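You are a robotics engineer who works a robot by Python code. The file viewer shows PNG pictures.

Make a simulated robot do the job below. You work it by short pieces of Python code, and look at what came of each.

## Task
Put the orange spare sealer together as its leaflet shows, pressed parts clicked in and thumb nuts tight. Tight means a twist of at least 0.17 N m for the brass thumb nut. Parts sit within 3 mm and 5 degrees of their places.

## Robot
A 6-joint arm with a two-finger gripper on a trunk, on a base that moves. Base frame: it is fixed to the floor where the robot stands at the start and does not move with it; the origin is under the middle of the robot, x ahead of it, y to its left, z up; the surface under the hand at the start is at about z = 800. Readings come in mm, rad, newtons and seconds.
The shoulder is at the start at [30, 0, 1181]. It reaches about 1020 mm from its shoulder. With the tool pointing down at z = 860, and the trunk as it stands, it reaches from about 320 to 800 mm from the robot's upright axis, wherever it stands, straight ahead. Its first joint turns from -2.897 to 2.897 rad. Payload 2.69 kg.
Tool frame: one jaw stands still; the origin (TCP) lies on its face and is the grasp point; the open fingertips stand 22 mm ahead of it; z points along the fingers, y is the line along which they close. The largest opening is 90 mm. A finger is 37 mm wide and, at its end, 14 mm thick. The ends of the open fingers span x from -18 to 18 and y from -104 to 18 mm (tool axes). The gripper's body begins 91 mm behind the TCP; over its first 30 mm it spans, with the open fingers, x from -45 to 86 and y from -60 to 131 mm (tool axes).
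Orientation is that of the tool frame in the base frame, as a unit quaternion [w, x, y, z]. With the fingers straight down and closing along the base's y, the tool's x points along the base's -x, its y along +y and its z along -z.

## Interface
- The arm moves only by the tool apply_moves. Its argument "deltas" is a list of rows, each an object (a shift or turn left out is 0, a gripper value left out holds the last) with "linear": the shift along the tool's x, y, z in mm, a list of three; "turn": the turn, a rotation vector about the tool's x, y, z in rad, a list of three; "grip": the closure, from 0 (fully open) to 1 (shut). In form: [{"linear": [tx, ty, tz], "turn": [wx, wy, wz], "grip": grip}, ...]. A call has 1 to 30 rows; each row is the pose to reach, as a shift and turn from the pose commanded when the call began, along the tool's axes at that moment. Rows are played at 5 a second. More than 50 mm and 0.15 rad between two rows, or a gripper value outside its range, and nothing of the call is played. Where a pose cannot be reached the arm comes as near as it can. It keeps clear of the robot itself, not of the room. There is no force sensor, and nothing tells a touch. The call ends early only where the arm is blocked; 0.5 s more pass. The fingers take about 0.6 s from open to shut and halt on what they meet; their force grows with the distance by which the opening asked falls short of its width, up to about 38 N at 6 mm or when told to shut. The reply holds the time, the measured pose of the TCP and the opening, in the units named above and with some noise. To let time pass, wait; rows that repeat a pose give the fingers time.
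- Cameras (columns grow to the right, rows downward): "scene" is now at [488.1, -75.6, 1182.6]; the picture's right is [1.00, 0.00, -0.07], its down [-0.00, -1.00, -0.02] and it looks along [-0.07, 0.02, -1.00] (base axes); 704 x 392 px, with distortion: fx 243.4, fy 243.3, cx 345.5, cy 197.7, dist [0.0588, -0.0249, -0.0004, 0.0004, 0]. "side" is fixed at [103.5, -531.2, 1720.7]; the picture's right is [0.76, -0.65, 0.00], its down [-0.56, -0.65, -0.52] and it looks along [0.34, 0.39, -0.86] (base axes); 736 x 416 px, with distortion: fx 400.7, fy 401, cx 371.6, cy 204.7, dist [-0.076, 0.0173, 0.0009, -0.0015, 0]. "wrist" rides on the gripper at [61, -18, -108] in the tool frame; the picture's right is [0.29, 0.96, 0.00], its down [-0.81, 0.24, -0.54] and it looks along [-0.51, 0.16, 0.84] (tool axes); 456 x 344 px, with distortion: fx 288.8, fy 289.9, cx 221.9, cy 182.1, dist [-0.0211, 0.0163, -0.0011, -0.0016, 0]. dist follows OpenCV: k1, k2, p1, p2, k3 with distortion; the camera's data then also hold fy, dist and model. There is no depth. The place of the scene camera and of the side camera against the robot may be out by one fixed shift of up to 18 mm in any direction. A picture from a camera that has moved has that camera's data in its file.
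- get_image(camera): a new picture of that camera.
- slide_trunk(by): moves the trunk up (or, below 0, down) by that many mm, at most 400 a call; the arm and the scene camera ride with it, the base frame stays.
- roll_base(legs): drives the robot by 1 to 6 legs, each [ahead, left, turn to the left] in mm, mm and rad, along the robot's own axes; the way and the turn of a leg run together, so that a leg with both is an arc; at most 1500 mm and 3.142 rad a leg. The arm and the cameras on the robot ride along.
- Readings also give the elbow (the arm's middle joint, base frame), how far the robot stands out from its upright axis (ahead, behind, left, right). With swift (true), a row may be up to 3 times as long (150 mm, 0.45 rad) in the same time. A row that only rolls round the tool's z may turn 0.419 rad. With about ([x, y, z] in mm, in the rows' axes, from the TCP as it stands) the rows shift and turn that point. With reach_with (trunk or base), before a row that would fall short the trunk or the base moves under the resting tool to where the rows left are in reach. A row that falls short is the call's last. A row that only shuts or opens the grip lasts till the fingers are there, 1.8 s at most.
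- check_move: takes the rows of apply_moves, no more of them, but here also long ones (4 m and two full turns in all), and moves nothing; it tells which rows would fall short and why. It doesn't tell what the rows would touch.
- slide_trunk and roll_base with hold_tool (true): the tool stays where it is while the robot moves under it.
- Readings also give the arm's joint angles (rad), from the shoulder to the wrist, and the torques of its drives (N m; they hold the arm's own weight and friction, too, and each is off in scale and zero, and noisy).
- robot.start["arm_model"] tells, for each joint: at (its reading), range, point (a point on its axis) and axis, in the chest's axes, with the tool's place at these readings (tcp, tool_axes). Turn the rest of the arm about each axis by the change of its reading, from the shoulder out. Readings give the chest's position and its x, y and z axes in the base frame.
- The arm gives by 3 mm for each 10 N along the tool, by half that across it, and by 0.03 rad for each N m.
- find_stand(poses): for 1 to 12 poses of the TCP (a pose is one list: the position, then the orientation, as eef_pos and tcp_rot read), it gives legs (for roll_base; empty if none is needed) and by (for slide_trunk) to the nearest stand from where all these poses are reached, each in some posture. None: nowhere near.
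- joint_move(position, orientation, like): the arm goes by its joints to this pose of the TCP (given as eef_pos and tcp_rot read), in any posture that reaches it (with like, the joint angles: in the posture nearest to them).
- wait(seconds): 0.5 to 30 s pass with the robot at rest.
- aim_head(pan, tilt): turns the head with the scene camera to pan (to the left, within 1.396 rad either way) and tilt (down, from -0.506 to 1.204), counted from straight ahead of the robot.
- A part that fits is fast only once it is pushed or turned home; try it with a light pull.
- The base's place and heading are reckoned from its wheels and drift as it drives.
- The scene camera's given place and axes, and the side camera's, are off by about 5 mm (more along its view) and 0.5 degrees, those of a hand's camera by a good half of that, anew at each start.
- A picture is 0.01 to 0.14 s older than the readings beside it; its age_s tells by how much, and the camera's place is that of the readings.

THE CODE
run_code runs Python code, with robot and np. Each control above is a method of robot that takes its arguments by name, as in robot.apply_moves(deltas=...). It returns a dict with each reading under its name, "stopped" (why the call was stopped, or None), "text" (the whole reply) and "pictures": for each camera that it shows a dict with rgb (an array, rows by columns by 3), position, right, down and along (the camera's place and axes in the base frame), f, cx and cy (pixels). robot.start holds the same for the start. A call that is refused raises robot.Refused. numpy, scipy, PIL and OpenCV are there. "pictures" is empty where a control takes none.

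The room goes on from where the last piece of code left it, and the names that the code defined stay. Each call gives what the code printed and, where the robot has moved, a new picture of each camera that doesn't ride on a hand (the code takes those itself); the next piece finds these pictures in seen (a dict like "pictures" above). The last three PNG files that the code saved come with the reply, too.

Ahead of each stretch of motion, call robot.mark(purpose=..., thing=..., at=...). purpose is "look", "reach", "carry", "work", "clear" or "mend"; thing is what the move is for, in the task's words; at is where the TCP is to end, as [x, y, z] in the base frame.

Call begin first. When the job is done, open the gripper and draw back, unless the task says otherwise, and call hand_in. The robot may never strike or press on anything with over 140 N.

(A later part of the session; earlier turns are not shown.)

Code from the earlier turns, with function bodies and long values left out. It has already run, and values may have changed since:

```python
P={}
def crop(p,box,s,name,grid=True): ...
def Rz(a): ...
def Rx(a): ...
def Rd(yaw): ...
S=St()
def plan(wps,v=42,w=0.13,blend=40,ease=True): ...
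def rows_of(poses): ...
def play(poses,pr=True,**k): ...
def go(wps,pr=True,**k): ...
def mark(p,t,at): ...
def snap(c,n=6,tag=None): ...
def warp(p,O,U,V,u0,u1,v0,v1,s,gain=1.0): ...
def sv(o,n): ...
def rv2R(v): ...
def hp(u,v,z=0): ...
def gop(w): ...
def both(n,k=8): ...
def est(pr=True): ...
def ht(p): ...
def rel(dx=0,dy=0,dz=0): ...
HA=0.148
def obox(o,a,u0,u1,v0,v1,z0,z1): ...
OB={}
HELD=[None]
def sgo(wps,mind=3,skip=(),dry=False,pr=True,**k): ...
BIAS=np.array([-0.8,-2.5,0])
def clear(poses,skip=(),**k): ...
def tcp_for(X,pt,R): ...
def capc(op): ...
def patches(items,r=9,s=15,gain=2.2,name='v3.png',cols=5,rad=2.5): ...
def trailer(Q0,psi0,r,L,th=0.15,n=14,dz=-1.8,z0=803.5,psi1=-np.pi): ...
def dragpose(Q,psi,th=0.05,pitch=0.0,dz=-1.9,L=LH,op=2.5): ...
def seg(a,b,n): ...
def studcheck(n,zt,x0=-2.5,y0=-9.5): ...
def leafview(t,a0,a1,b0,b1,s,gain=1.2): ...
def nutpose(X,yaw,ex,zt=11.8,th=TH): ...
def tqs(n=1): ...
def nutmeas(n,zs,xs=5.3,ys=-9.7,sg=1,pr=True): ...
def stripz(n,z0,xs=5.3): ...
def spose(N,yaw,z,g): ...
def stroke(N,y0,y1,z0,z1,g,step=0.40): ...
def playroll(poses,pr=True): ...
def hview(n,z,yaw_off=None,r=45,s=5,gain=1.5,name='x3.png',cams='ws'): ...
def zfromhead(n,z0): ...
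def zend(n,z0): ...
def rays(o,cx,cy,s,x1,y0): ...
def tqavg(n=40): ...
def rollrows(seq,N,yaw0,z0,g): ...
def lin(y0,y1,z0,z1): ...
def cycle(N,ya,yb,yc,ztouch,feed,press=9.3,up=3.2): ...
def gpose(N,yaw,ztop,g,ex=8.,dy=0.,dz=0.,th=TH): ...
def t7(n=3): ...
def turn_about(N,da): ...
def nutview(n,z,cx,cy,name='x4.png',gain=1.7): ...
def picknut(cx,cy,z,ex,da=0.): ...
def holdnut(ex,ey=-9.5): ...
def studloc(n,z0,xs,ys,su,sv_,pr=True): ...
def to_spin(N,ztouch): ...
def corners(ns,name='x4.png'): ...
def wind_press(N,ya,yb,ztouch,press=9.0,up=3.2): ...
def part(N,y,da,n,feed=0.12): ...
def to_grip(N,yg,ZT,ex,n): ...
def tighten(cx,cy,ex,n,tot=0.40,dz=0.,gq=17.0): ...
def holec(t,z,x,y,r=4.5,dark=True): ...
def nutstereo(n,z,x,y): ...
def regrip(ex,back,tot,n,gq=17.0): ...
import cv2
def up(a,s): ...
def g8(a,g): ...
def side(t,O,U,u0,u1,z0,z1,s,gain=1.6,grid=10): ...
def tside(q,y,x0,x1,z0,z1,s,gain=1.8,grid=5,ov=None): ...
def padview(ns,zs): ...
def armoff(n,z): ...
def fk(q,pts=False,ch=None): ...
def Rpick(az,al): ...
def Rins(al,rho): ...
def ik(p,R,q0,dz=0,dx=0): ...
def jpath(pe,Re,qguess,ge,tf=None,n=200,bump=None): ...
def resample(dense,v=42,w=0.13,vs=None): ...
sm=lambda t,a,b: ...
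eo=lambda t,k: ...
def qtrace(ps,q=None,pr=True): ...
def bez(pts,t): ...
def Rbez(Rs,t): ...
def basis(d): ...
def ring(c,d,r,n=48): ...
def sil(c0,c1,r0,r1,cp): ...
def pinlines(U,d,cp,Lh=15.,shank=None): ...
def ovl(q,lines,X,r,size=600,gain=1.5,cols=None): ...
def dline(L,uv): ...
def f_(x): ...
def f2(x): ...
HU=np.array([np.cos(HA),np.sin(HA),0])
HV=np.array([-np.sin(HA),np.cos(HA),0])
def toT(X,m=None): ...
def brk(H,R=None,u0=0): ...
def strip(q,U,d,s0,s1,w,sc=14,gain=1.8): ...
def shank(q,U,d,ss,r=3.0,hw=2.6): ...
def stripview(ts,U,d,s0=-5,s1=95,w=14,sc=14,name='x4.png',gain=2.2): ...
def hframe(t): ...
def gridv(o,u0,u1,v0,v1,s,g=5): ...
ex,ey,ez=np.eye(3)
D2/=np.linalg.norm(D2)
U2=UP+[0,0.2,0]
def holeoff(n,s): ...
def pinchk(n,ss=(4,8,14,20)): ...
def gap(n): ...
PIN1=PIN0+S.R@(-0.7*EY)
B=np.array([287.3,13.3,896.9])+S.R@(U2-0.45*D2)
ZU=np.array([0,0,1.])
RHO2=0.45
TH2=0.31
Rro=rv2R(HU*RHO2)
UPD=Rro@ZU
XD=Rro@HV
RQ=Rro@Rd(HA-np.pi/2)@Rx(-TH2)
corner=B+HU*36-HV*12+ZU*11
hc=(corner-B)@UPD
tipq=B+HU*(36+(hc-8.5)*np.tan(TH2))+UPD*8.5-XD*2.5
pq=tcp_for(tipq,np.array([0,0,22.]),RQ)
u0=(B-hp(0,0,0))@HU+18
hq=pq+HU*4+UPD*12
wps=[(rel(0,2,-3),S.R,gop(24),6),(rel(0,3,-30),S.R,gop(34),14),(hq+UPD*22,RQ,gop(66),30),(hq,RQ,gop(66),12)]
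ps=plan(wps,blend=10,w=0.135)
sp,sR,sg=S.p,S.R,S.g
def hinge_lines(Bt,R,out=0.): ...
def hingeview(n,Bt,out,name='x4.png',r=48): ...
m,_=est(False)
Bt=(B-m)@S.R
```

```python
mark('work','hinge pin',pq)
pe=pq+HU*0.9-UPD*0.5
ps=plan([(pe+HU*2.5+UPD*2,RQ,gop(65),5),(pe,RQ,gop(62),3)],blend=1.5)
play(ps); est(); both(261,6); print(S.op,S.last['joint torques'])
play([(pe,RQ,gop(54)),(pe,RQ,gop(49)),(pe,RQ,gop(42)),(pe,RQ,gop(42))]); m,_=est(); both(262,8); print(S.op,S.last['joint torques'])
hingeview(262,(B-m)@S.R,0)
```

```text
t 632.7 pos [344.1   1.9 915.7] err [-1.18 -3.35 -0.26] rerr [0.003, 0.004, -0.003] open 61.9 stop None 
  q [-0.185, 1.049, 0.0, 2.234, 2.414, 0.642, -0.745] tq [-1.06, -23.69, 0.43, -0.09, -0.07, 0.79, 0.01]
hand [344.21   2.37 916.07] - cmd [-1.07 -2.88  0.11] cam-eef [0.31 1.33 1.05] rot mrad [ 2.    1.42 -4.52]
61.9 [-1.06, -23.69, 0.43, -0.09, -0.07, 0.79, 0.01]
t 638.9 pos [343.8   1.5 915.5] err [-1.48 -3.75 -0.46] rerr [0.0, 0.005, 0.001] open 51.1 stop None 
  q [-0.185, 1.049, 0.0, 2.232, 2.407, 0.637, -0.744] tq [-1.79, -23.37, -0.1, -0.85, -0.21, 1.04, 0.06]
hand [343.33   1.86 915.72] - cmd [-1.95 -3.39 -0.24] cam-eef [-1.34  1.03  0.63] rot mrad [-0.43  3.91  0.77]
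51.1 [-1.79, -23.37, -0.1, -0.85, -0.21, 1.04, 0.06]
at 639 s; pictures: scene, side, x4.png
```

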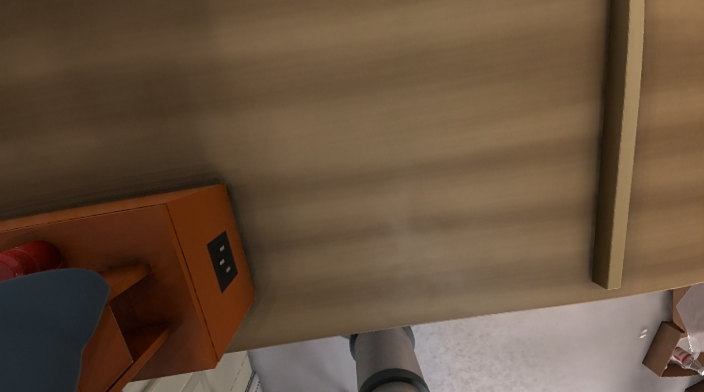

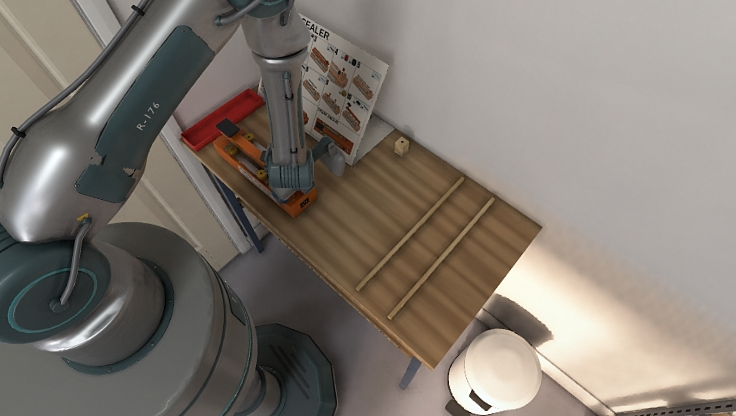

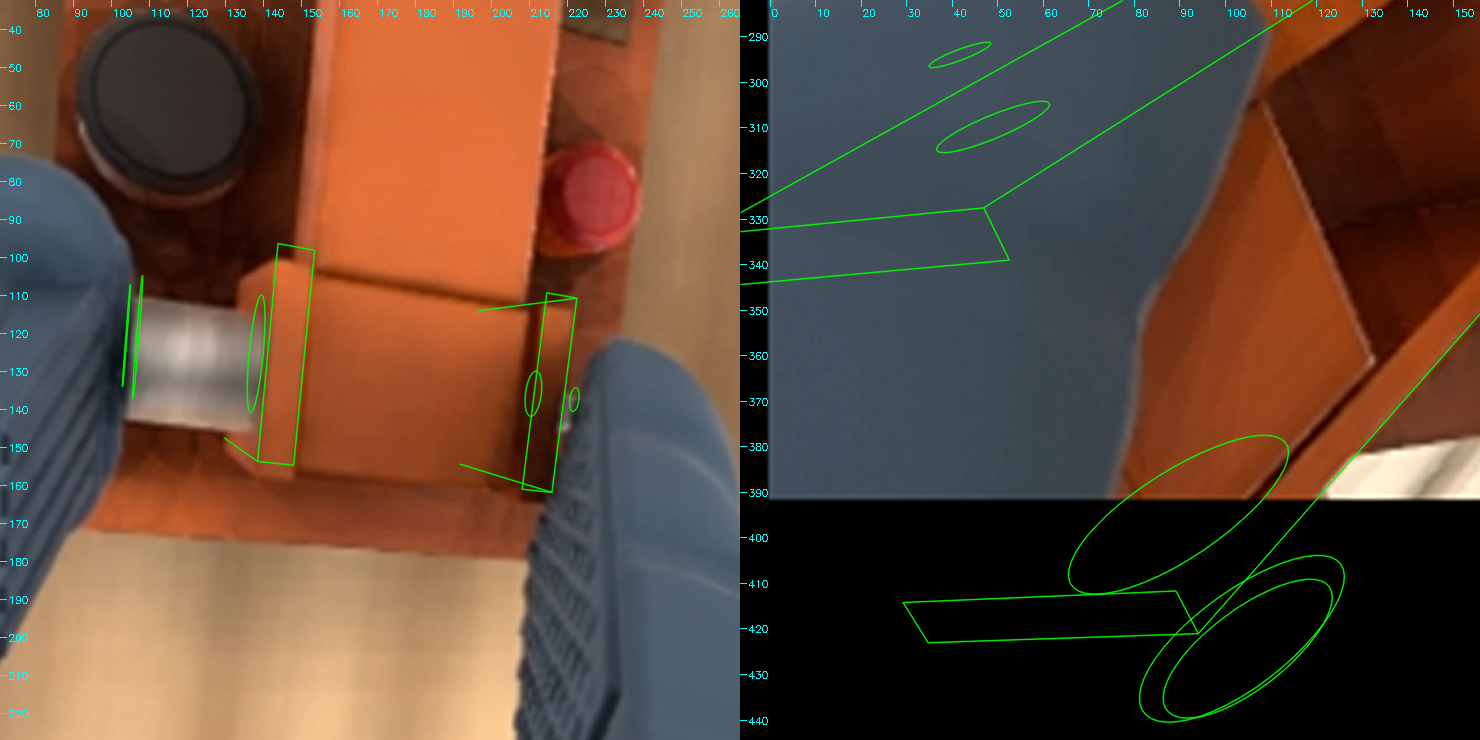

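```python
RT=Rro@Rd(HA-np.pi/2)@Rx(-0.14)
Bt=(B-m)@S.R
pt=tcp_for(B+HU*(42+0.5+2.2)-UPD*3.0-XD*2.5,np.array([0,0,22.]),RT)
mark('work','hinge pin',pt)
wps=[(S.p+HU*6.5,RQ,gop(68),4),(pt,RT,gop(68),5)]
ps=plan(wps,blend=2,w=0.06); clear(ps,top_=6); play([(S.p,S.R,gop(62))]+ps)
m,_=est(); both(263,8); print(S.op,S.last['joint torques'])
def pinside(ns,name='x4.png'):
    ims=[]
    for n in ns:
        R=P['w%d'%n]['cmd'][1]; q=ht(P['w%d'%n]); rd=P['w%d'%n]['rd']; mm=0.65*np.array(rd['eef_pos'])+0.35*P['w%d'%n]['hand'][0]
        o,_=strip(q,(B-mm)@R,HU@R,-24,52,15,16,1.8)
        for s in range(-20,52,5): X=int((s+24)*16); cv2.line(o,(X,0),(X,8),(0,255,255),1); cv2.putText(o,str(s),(X+2,20),0,0.4,(0,255,255),1)
        ims.append(o)
    sv(np.vstack(ims),name)
pinside((260,263))
```

```text
clearance: ['moving/pinhead -6.5 @1/6', 'fixed/pintip 2.1 @6/6', 'fixed/brkF 4.0 @1/6', 'moving/brkN 7.6 @1/6', 'fixed/arm 8.7 @1/6', 'moving/arm 12.6 @1/6']
t 641.7 pos [353.    8.3 906.8] err [-0.92 -2.58 -0.  ] rerr [-0.002, 0.0, -0.001] open 68.1 stop None 
  q [-0.18, 1.054, 0.0, 2.101, 1.962, 0.475, -0.314] tq [-1.78, -23.9, 0.31, -0.71, 0.0, 0.64, 0.0]
hand [352.87   8.86 907.38] - cmd [-1.05 -2.02  0.58] cam-eef [-0.36  1.59  1.66] rot mrad [-0.37  1.72 -1.99]
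68.1 [-1.78, -23.9, 0.31, -0.71, 0.0, 0.64, 0.0]
at 642 s; pictures: scene, side, x4.png
```

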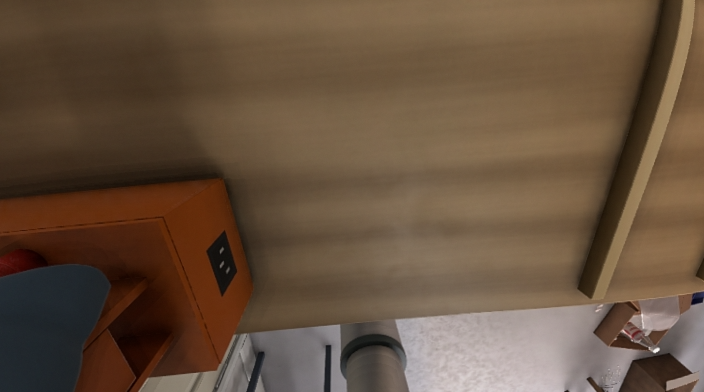

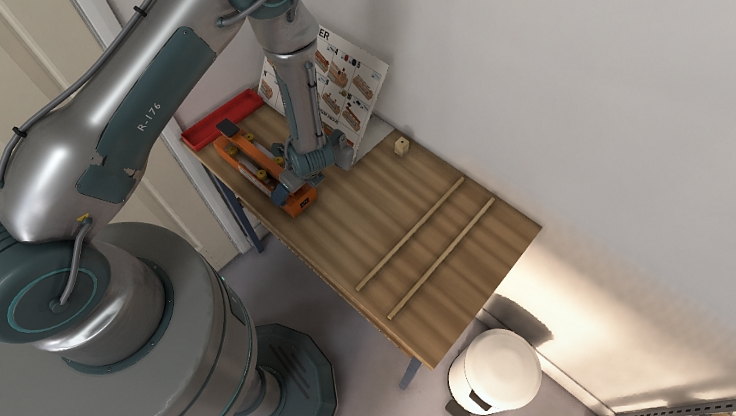

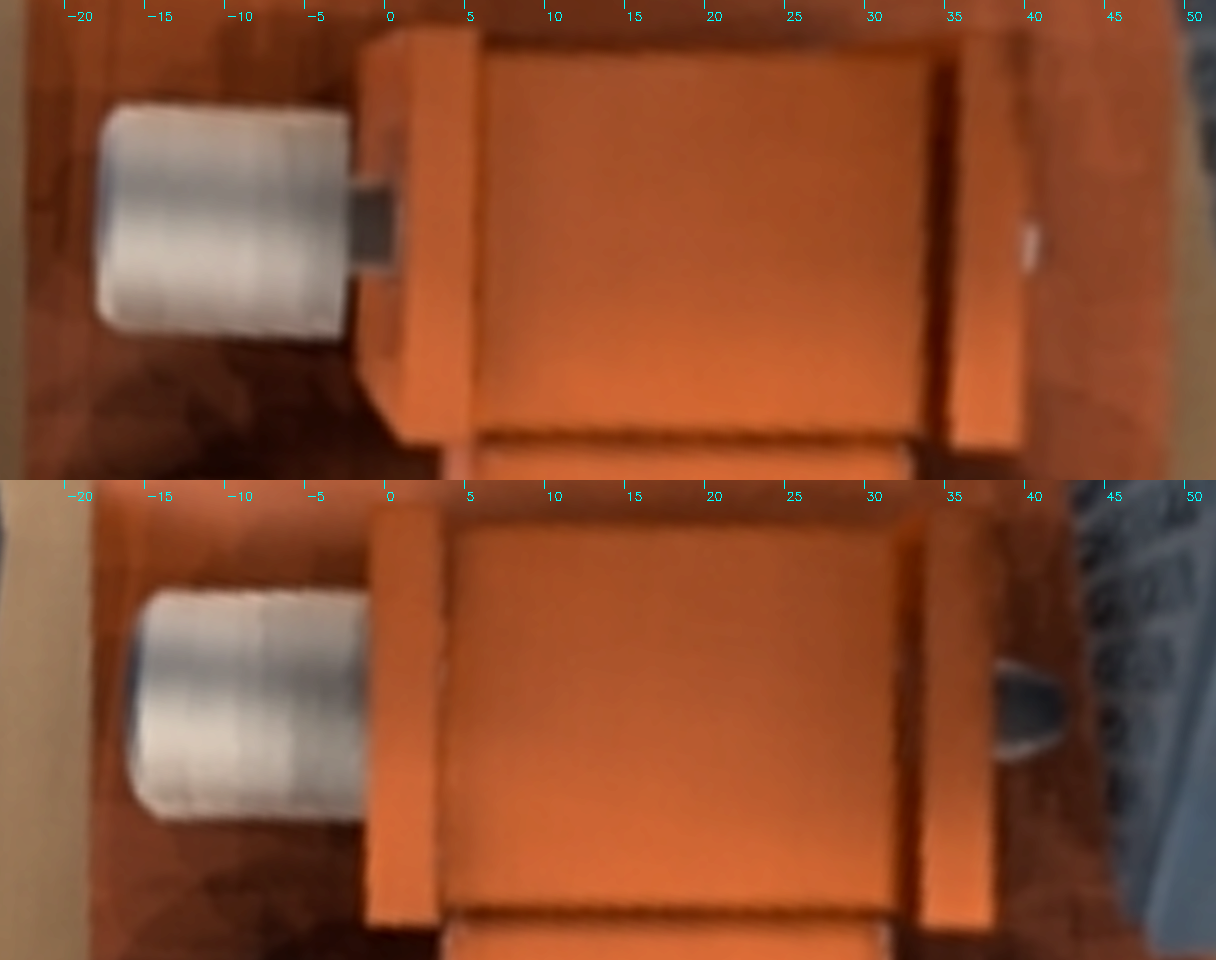

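```python
go([(S.p-HU*3.8,S.R,None,2)],ease=False); m,_=est(); both(264,8); print(S.op,S.last['joint torques'])
pinside((263,264))
```

```text
t 642.6 pos [348.5   8.4 907.3] err [-1.66 -1.97  0.5 ] rerr [-0.002, 0.0, -0.001] open 68.1 stop None 
  q [-0.182, 1.054, 0.0, 2.112, 1.984, 0.48, -0.339] tq [-0.9, -24.67, 0.4, -1.53, 0.03, 0.85, -0.01]
hand [348.69   7.88 907.12] - cmd [-1.46 -2.49  0.32] cam-eef [ 0.55 -1.49 -0.51] rot mrad [-0.62  0.87 -0.46]
68.1 [-0.9, -24.67, 0.4, -1.53, 0.03, 0.85, -0.01]
at 643 s; pictures: scene, side, x4.png
```

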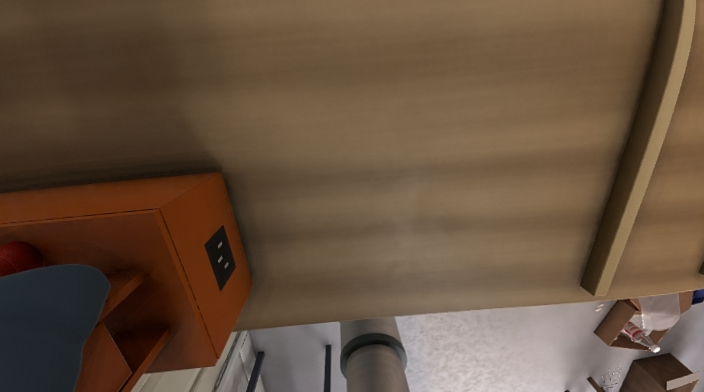

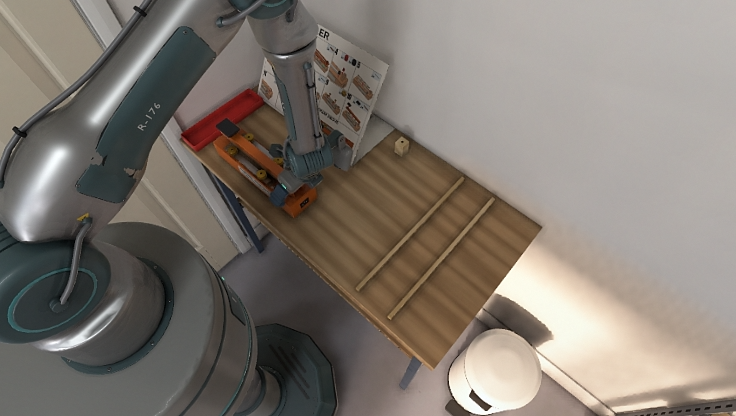

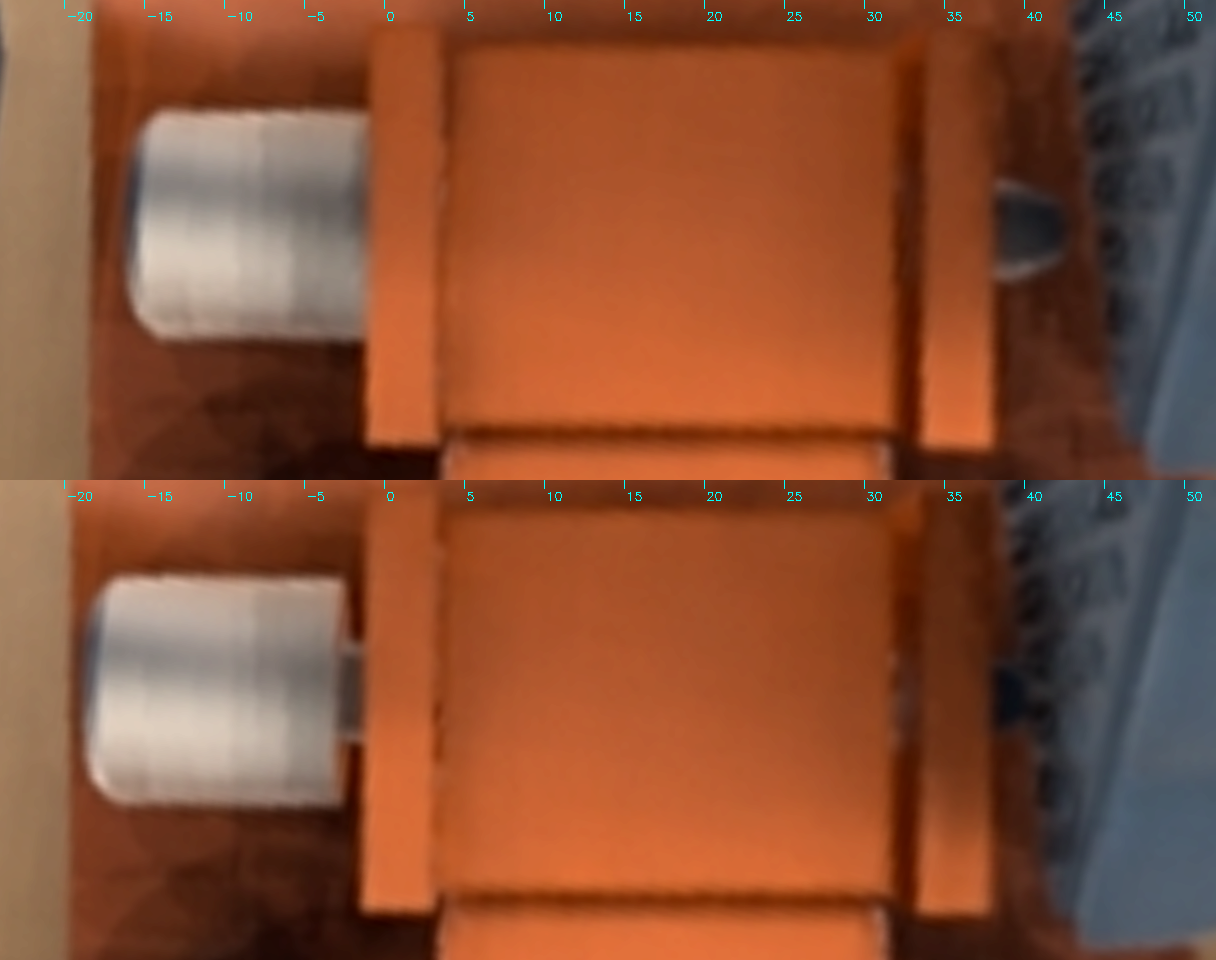

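```python
mark('work','hinge pin',pq)
pe=pq+HU*0.7-UPD*0.5
wps=[(S.p+HU*1.5+UPD*2,RT,gop(68),3),(pe+HU*2.5,RQ,gop(65),5),(pe,RQ,gop(57),3)]
ps=plan(wps,blend=2,w=0.06); clear(ps,top_=6)
play(ps+[(pe,RQ,gop(47))]); m,_=est(); both(265,8); print(S.op,S.last['joint torques'])
pinside((262,265))
```

```text
clearance: ['fixed/pintip -0.3 @1/6', 'moving/pinhead 1.6 @6/6', 'fixed/brkF 1.9 @6/6', 'fixed/arm 7.0 @6/6', 'moving/knob 13.3 @5/6', 'moving/housing 13.7 @6/6']
t 649.1 pos [343.    3.3 916.2] err [-2.08 -1.92  0.24] rerr [0.002, 0.007, -0.001] open 51.4 stop None 
  q [-0.185, 1.049, 0.0, 2.232, 2.402, 0.635, -0.737] tq [-0.07, -23.0, 0.58, 0.37, 0.04, 0.37, 0.03]
hand [343.19   3.7  916.14] - cmd [-1.89 -1.52  0.18] cam-eef [ 0.55  1.13 -0.16] rot mrad [1.57 7.44 0.28]
51.4 [-0.07, -23.0, 0.58, 0.37, 0.04, 0.37, 0.03]
at 649 s; pictures: scene, side, x4.png
```

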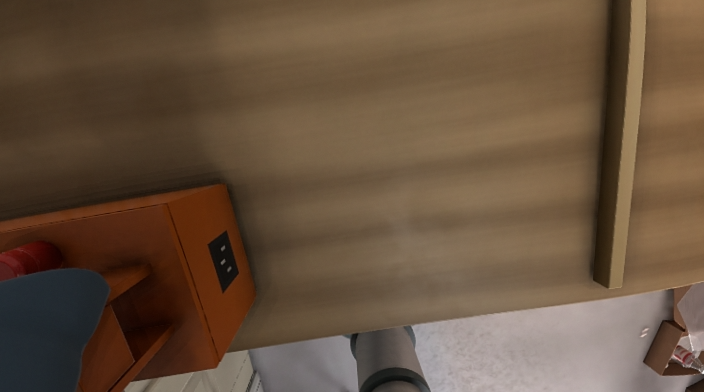

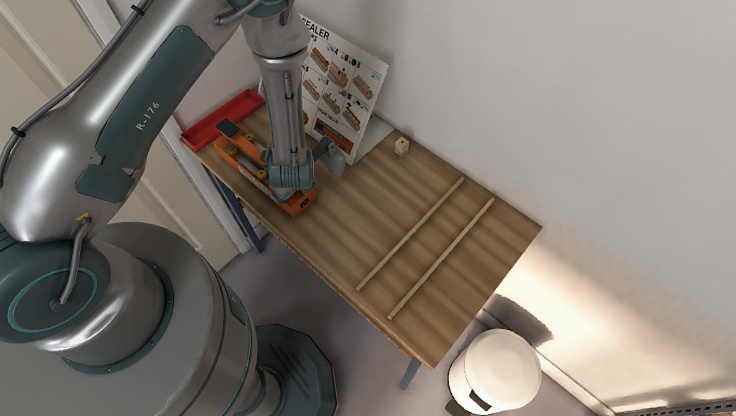

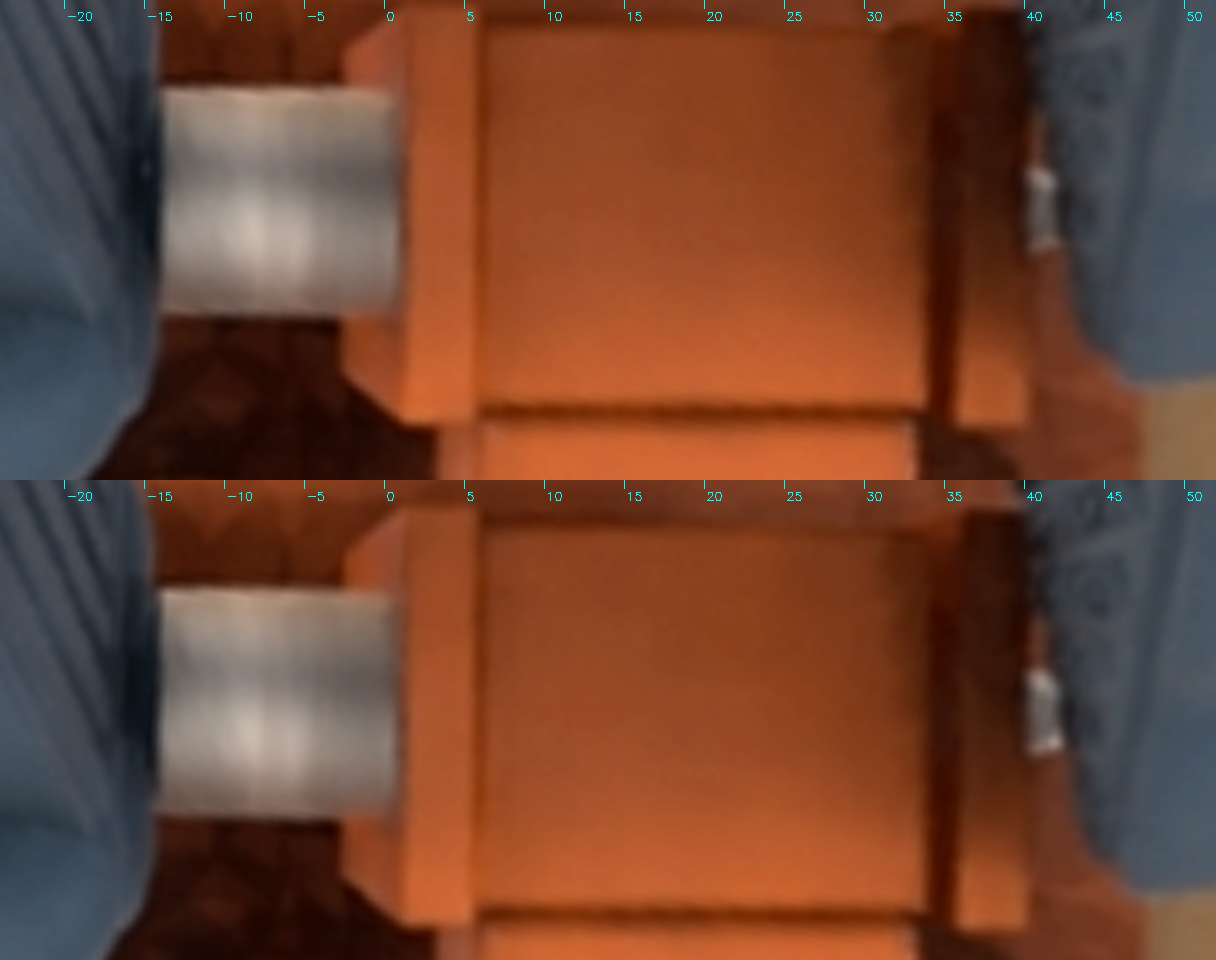

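```python
RE=rv2R(HU*0.22)@Rd(HA-np.pi/2)@Rx(-0.05)
pend=hp(15,40,1070)
play([(S.p,S.R,gop(64))],pr=False)
mark('clear','hinge pin',pend)
wps=[(S.p+HU*3+UPD*4,RQ,gop(70),5),(S.p+HU*4+UPD*40,RQ,gop(80),20),(pend,RE,0.0)]
ps=plan(wps,blend=25); qt=qtrace(ps,pr=False)
sgo(wps,mind=0.5,blend=25)
est(); both(266,10)
sv(g8(up(P['w266']['rgb'],2.5),1.3),'l2.png')
```

```text
max step [0.1  0.07 0.   0.09 0.61 0.1  0.68] min [-0.7   0.7   0.    1.94  0.46  0.22 -0.74] max [-0.16  1.05  0.    2.26  2.41  0.64  1.73]
clearance: ['fixed/brkF 3.6 @1/10', 'fixed/pintip 6.1 @1/10', 'fixed/arm 8.7 @1/10', 'moving/pinhead 10.3 @1/10', 'moving/housing 16.7 @1/10', 'moving/knob 17.1 @1/10']
10 rows; every row is in reach
t 652.3 pos [ 320.2  206.3 1071.3] err [-0.43 -3.52  1.3 ] rerr [0.004, -0.004, -0.007] open 87.7 stop None 
  q [-0.702, 0.691, 0.0, 1.965, 0.466, 0.349, 1.721] tq [-0.57, -23.38, -0.35, -5.52, 0.07, -0.08, 0.09]
hand [ 320.22  206.49 1071.03] - cmd [-0.41 -3.33  1.03] cam-eef [ 0.06  0.53 -0.78] rot mrad [ 1.97 -5.03 -7.19]
at 652 s; pictures: scene, side, l2.png
```

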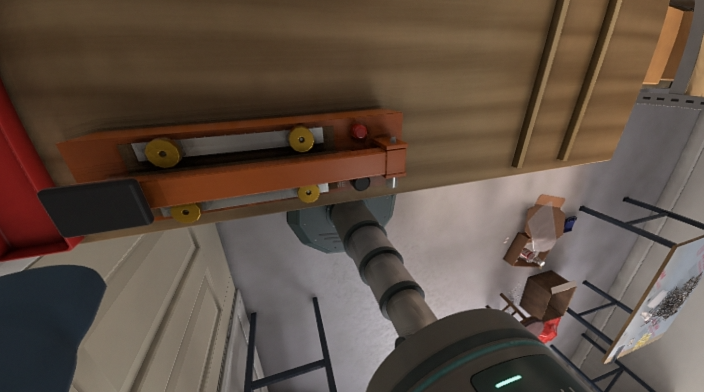

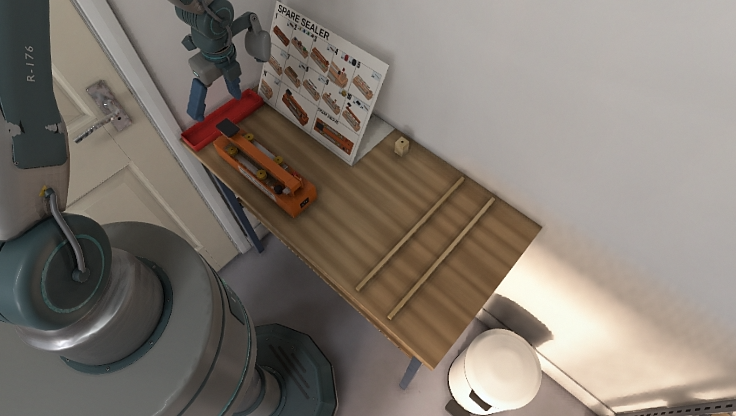

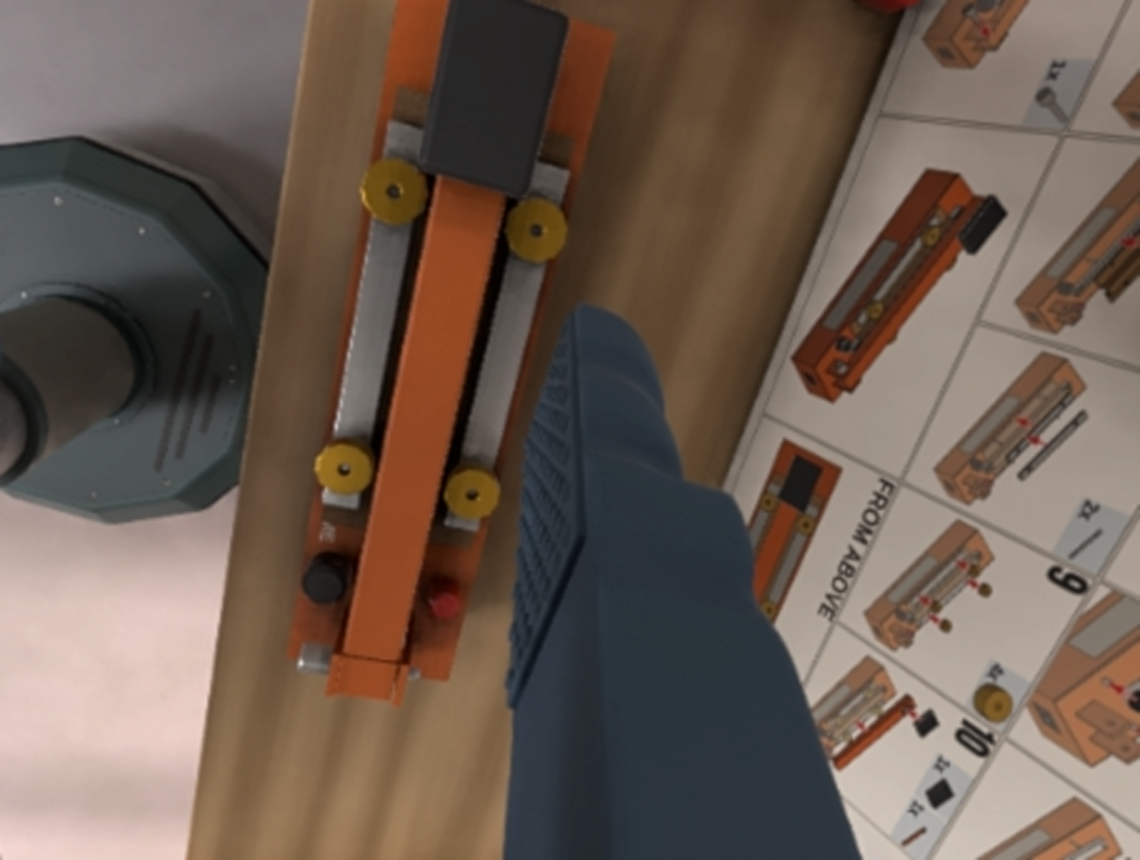

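```python
q,M=hframe('w266'); m,_=est(False); O=(hp(0,0,0)-m)@Rz(HA); O[2]=-m[2]
ims=[]
for z,rects in((918.5,[(0,100,40,60)]),(903,[(0,-18,26,296),(0,-156,36,24)]),(892,[(-25.5,-156,15,14),(21,-156,6,6)]),(882.5,[(29,60,25,25),(-29,60,25,25),(29,-60,25,25),(-29,-60,25,25)]),(864,[(0,-20,85,320)])):
    o=gridv(warp(q,O+[0,0,z],ex,ey,-50,50,-190,145,3,1.5),-50,50,-190,145,3,20)
    for cu,cv,a,b in rects: cv2.rectangle(o,(int((cu-a/2+50)*3),int((145-cv-b/2)*3)),(int((cu+a/2+50)*3),int((145-cv+b/2)*3)),(0,255,0),1)
    ims.append(o)
sv(np.hstack(ims),'x4.png')
a=robot.start['pictures']['side']['rgb']; b=snap('side',6,'dend')['rgb']
sv(np.vstack([up(a[0:380,160:560],2.2),up(b[0:380,160:560],2.2)]),'l1.png')
crop(g8(P['s266']['rgb'],1.7),(340,105,430,205),10,'l2.png');
```

```text
at 652 s; pictures: x4.png, l1.png, l2.png
```

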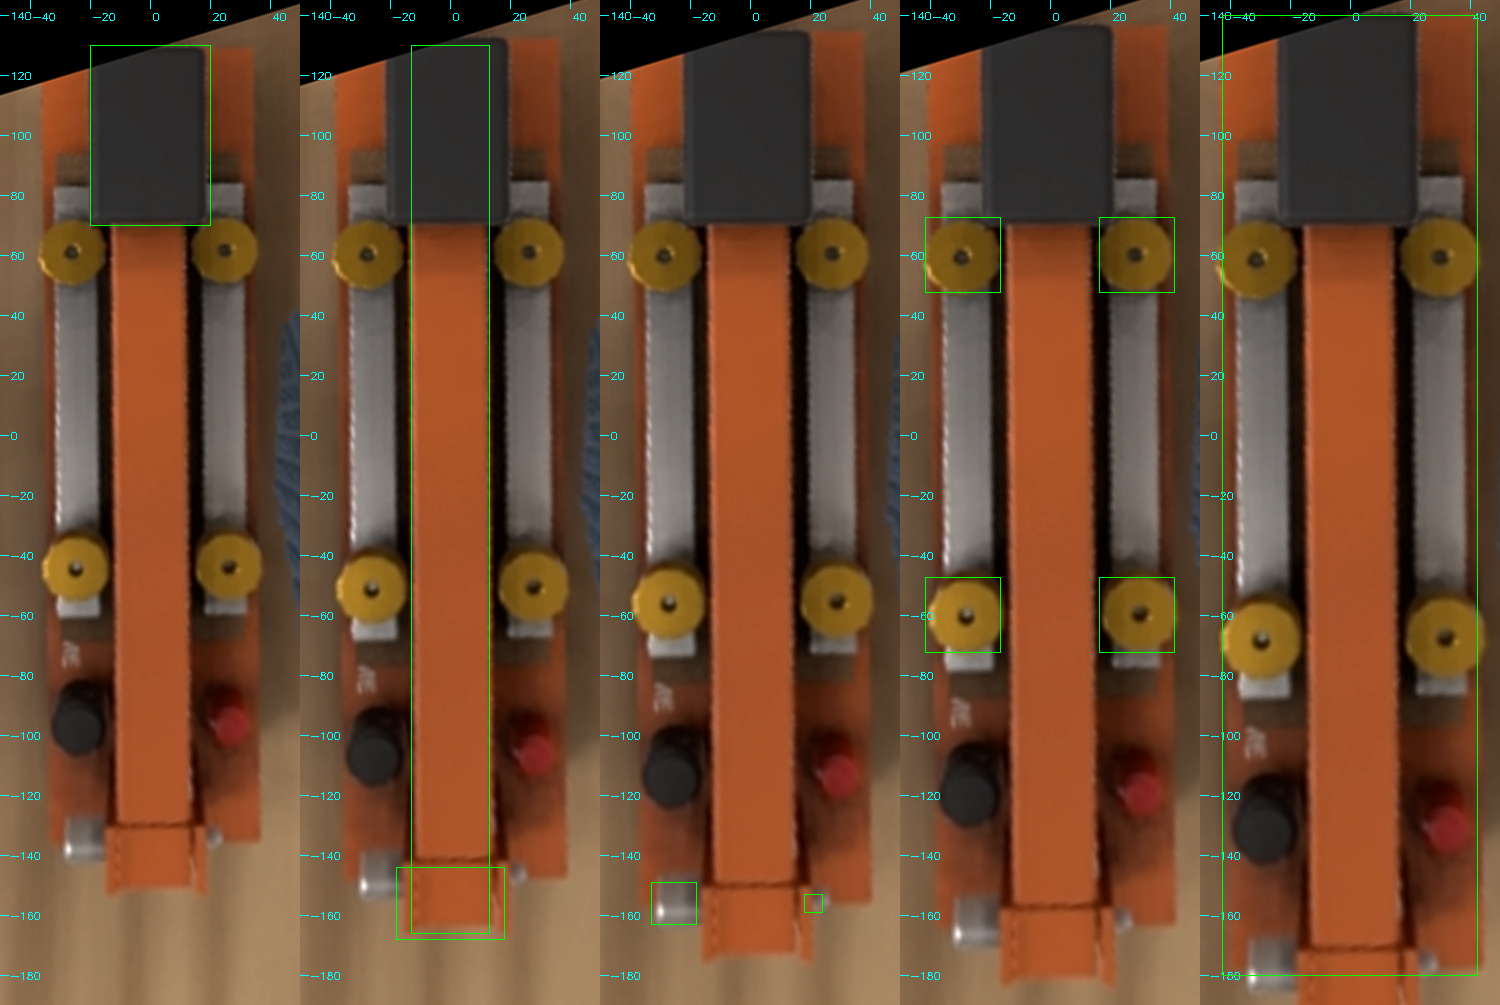

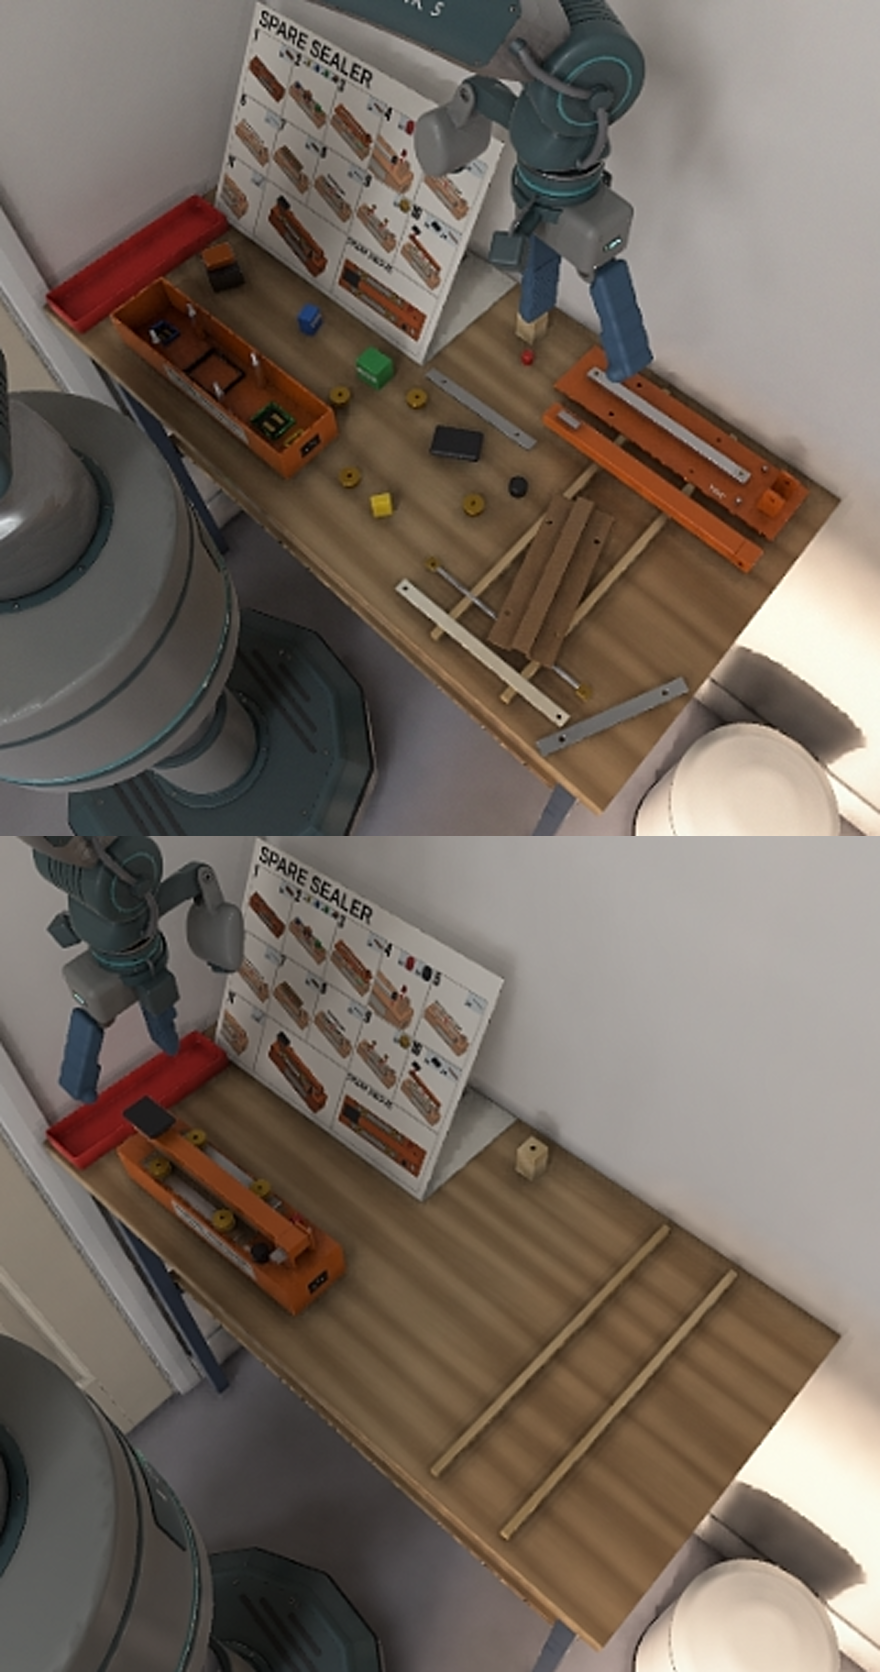

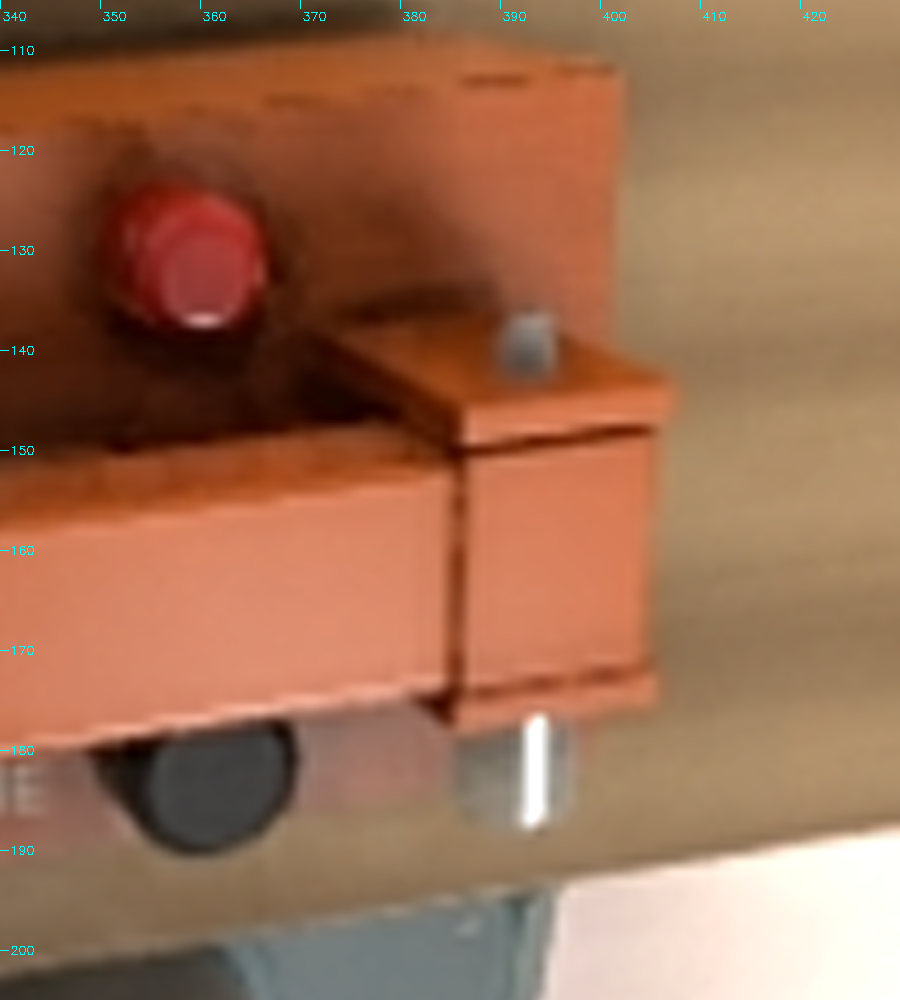

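```python
def dif(a,b,g=4): return np.clip(128+g*(P[a]['rgb'].astype(float)/P[a]['rgb'].mean()-P[b]['rgb'].astype(float)/P[b]['rgb'].mean())*60,0,255).astype(np.uint8)
rows=[]
for a,b in((77,78),(85,86)):
    rows.append(np.hstack([g8(P['w%d'%a]['rgb'],1.4),g8(P['w%d'%b]['rgb'],1.4),dif('w%d'%a,'w%d'%b)]))
sv(np.vstack(rows),'l1.png')
rows=[]
for a,b in((77,78),(85,86)):
    if 's%d'%a in P and 's%d'%b in P: rows.append(np.hstack([g8(P['s%d'%a]['rgb'],1.4),dif('s%d'%a,'s%d'%b)]))
if rows: sv(np.vstack(rows),'l2.png')
```

```text
at 652 s; pictures: l1.png, l2.png
```

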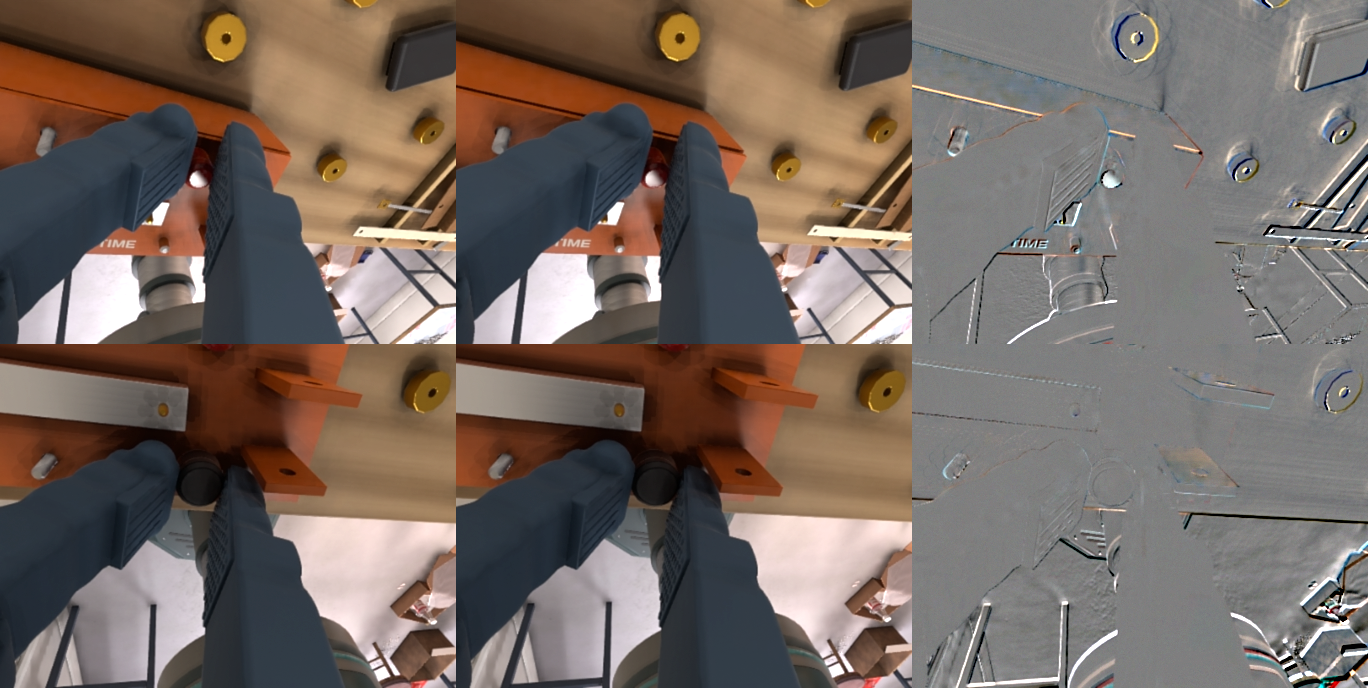

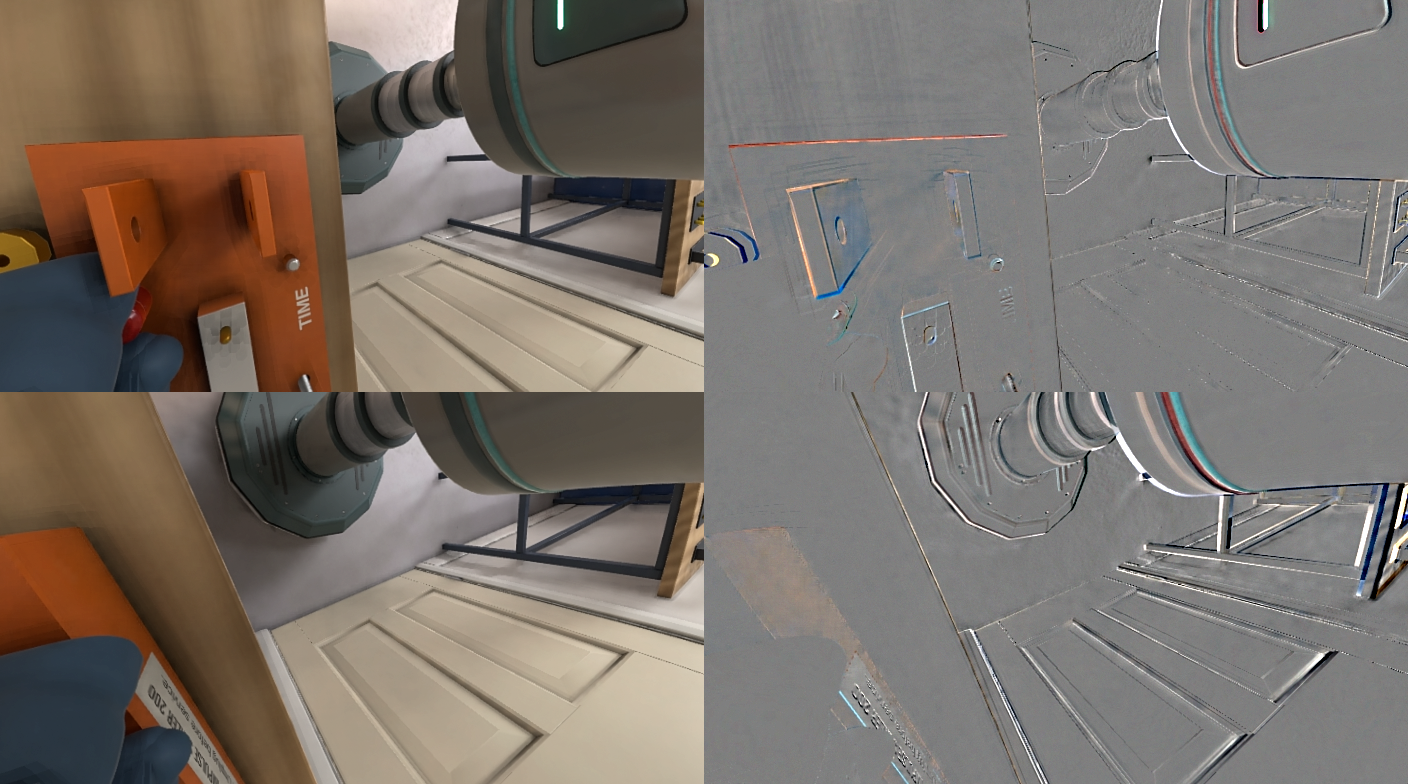

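Request:
hand_in()

```text
Handed in.
```

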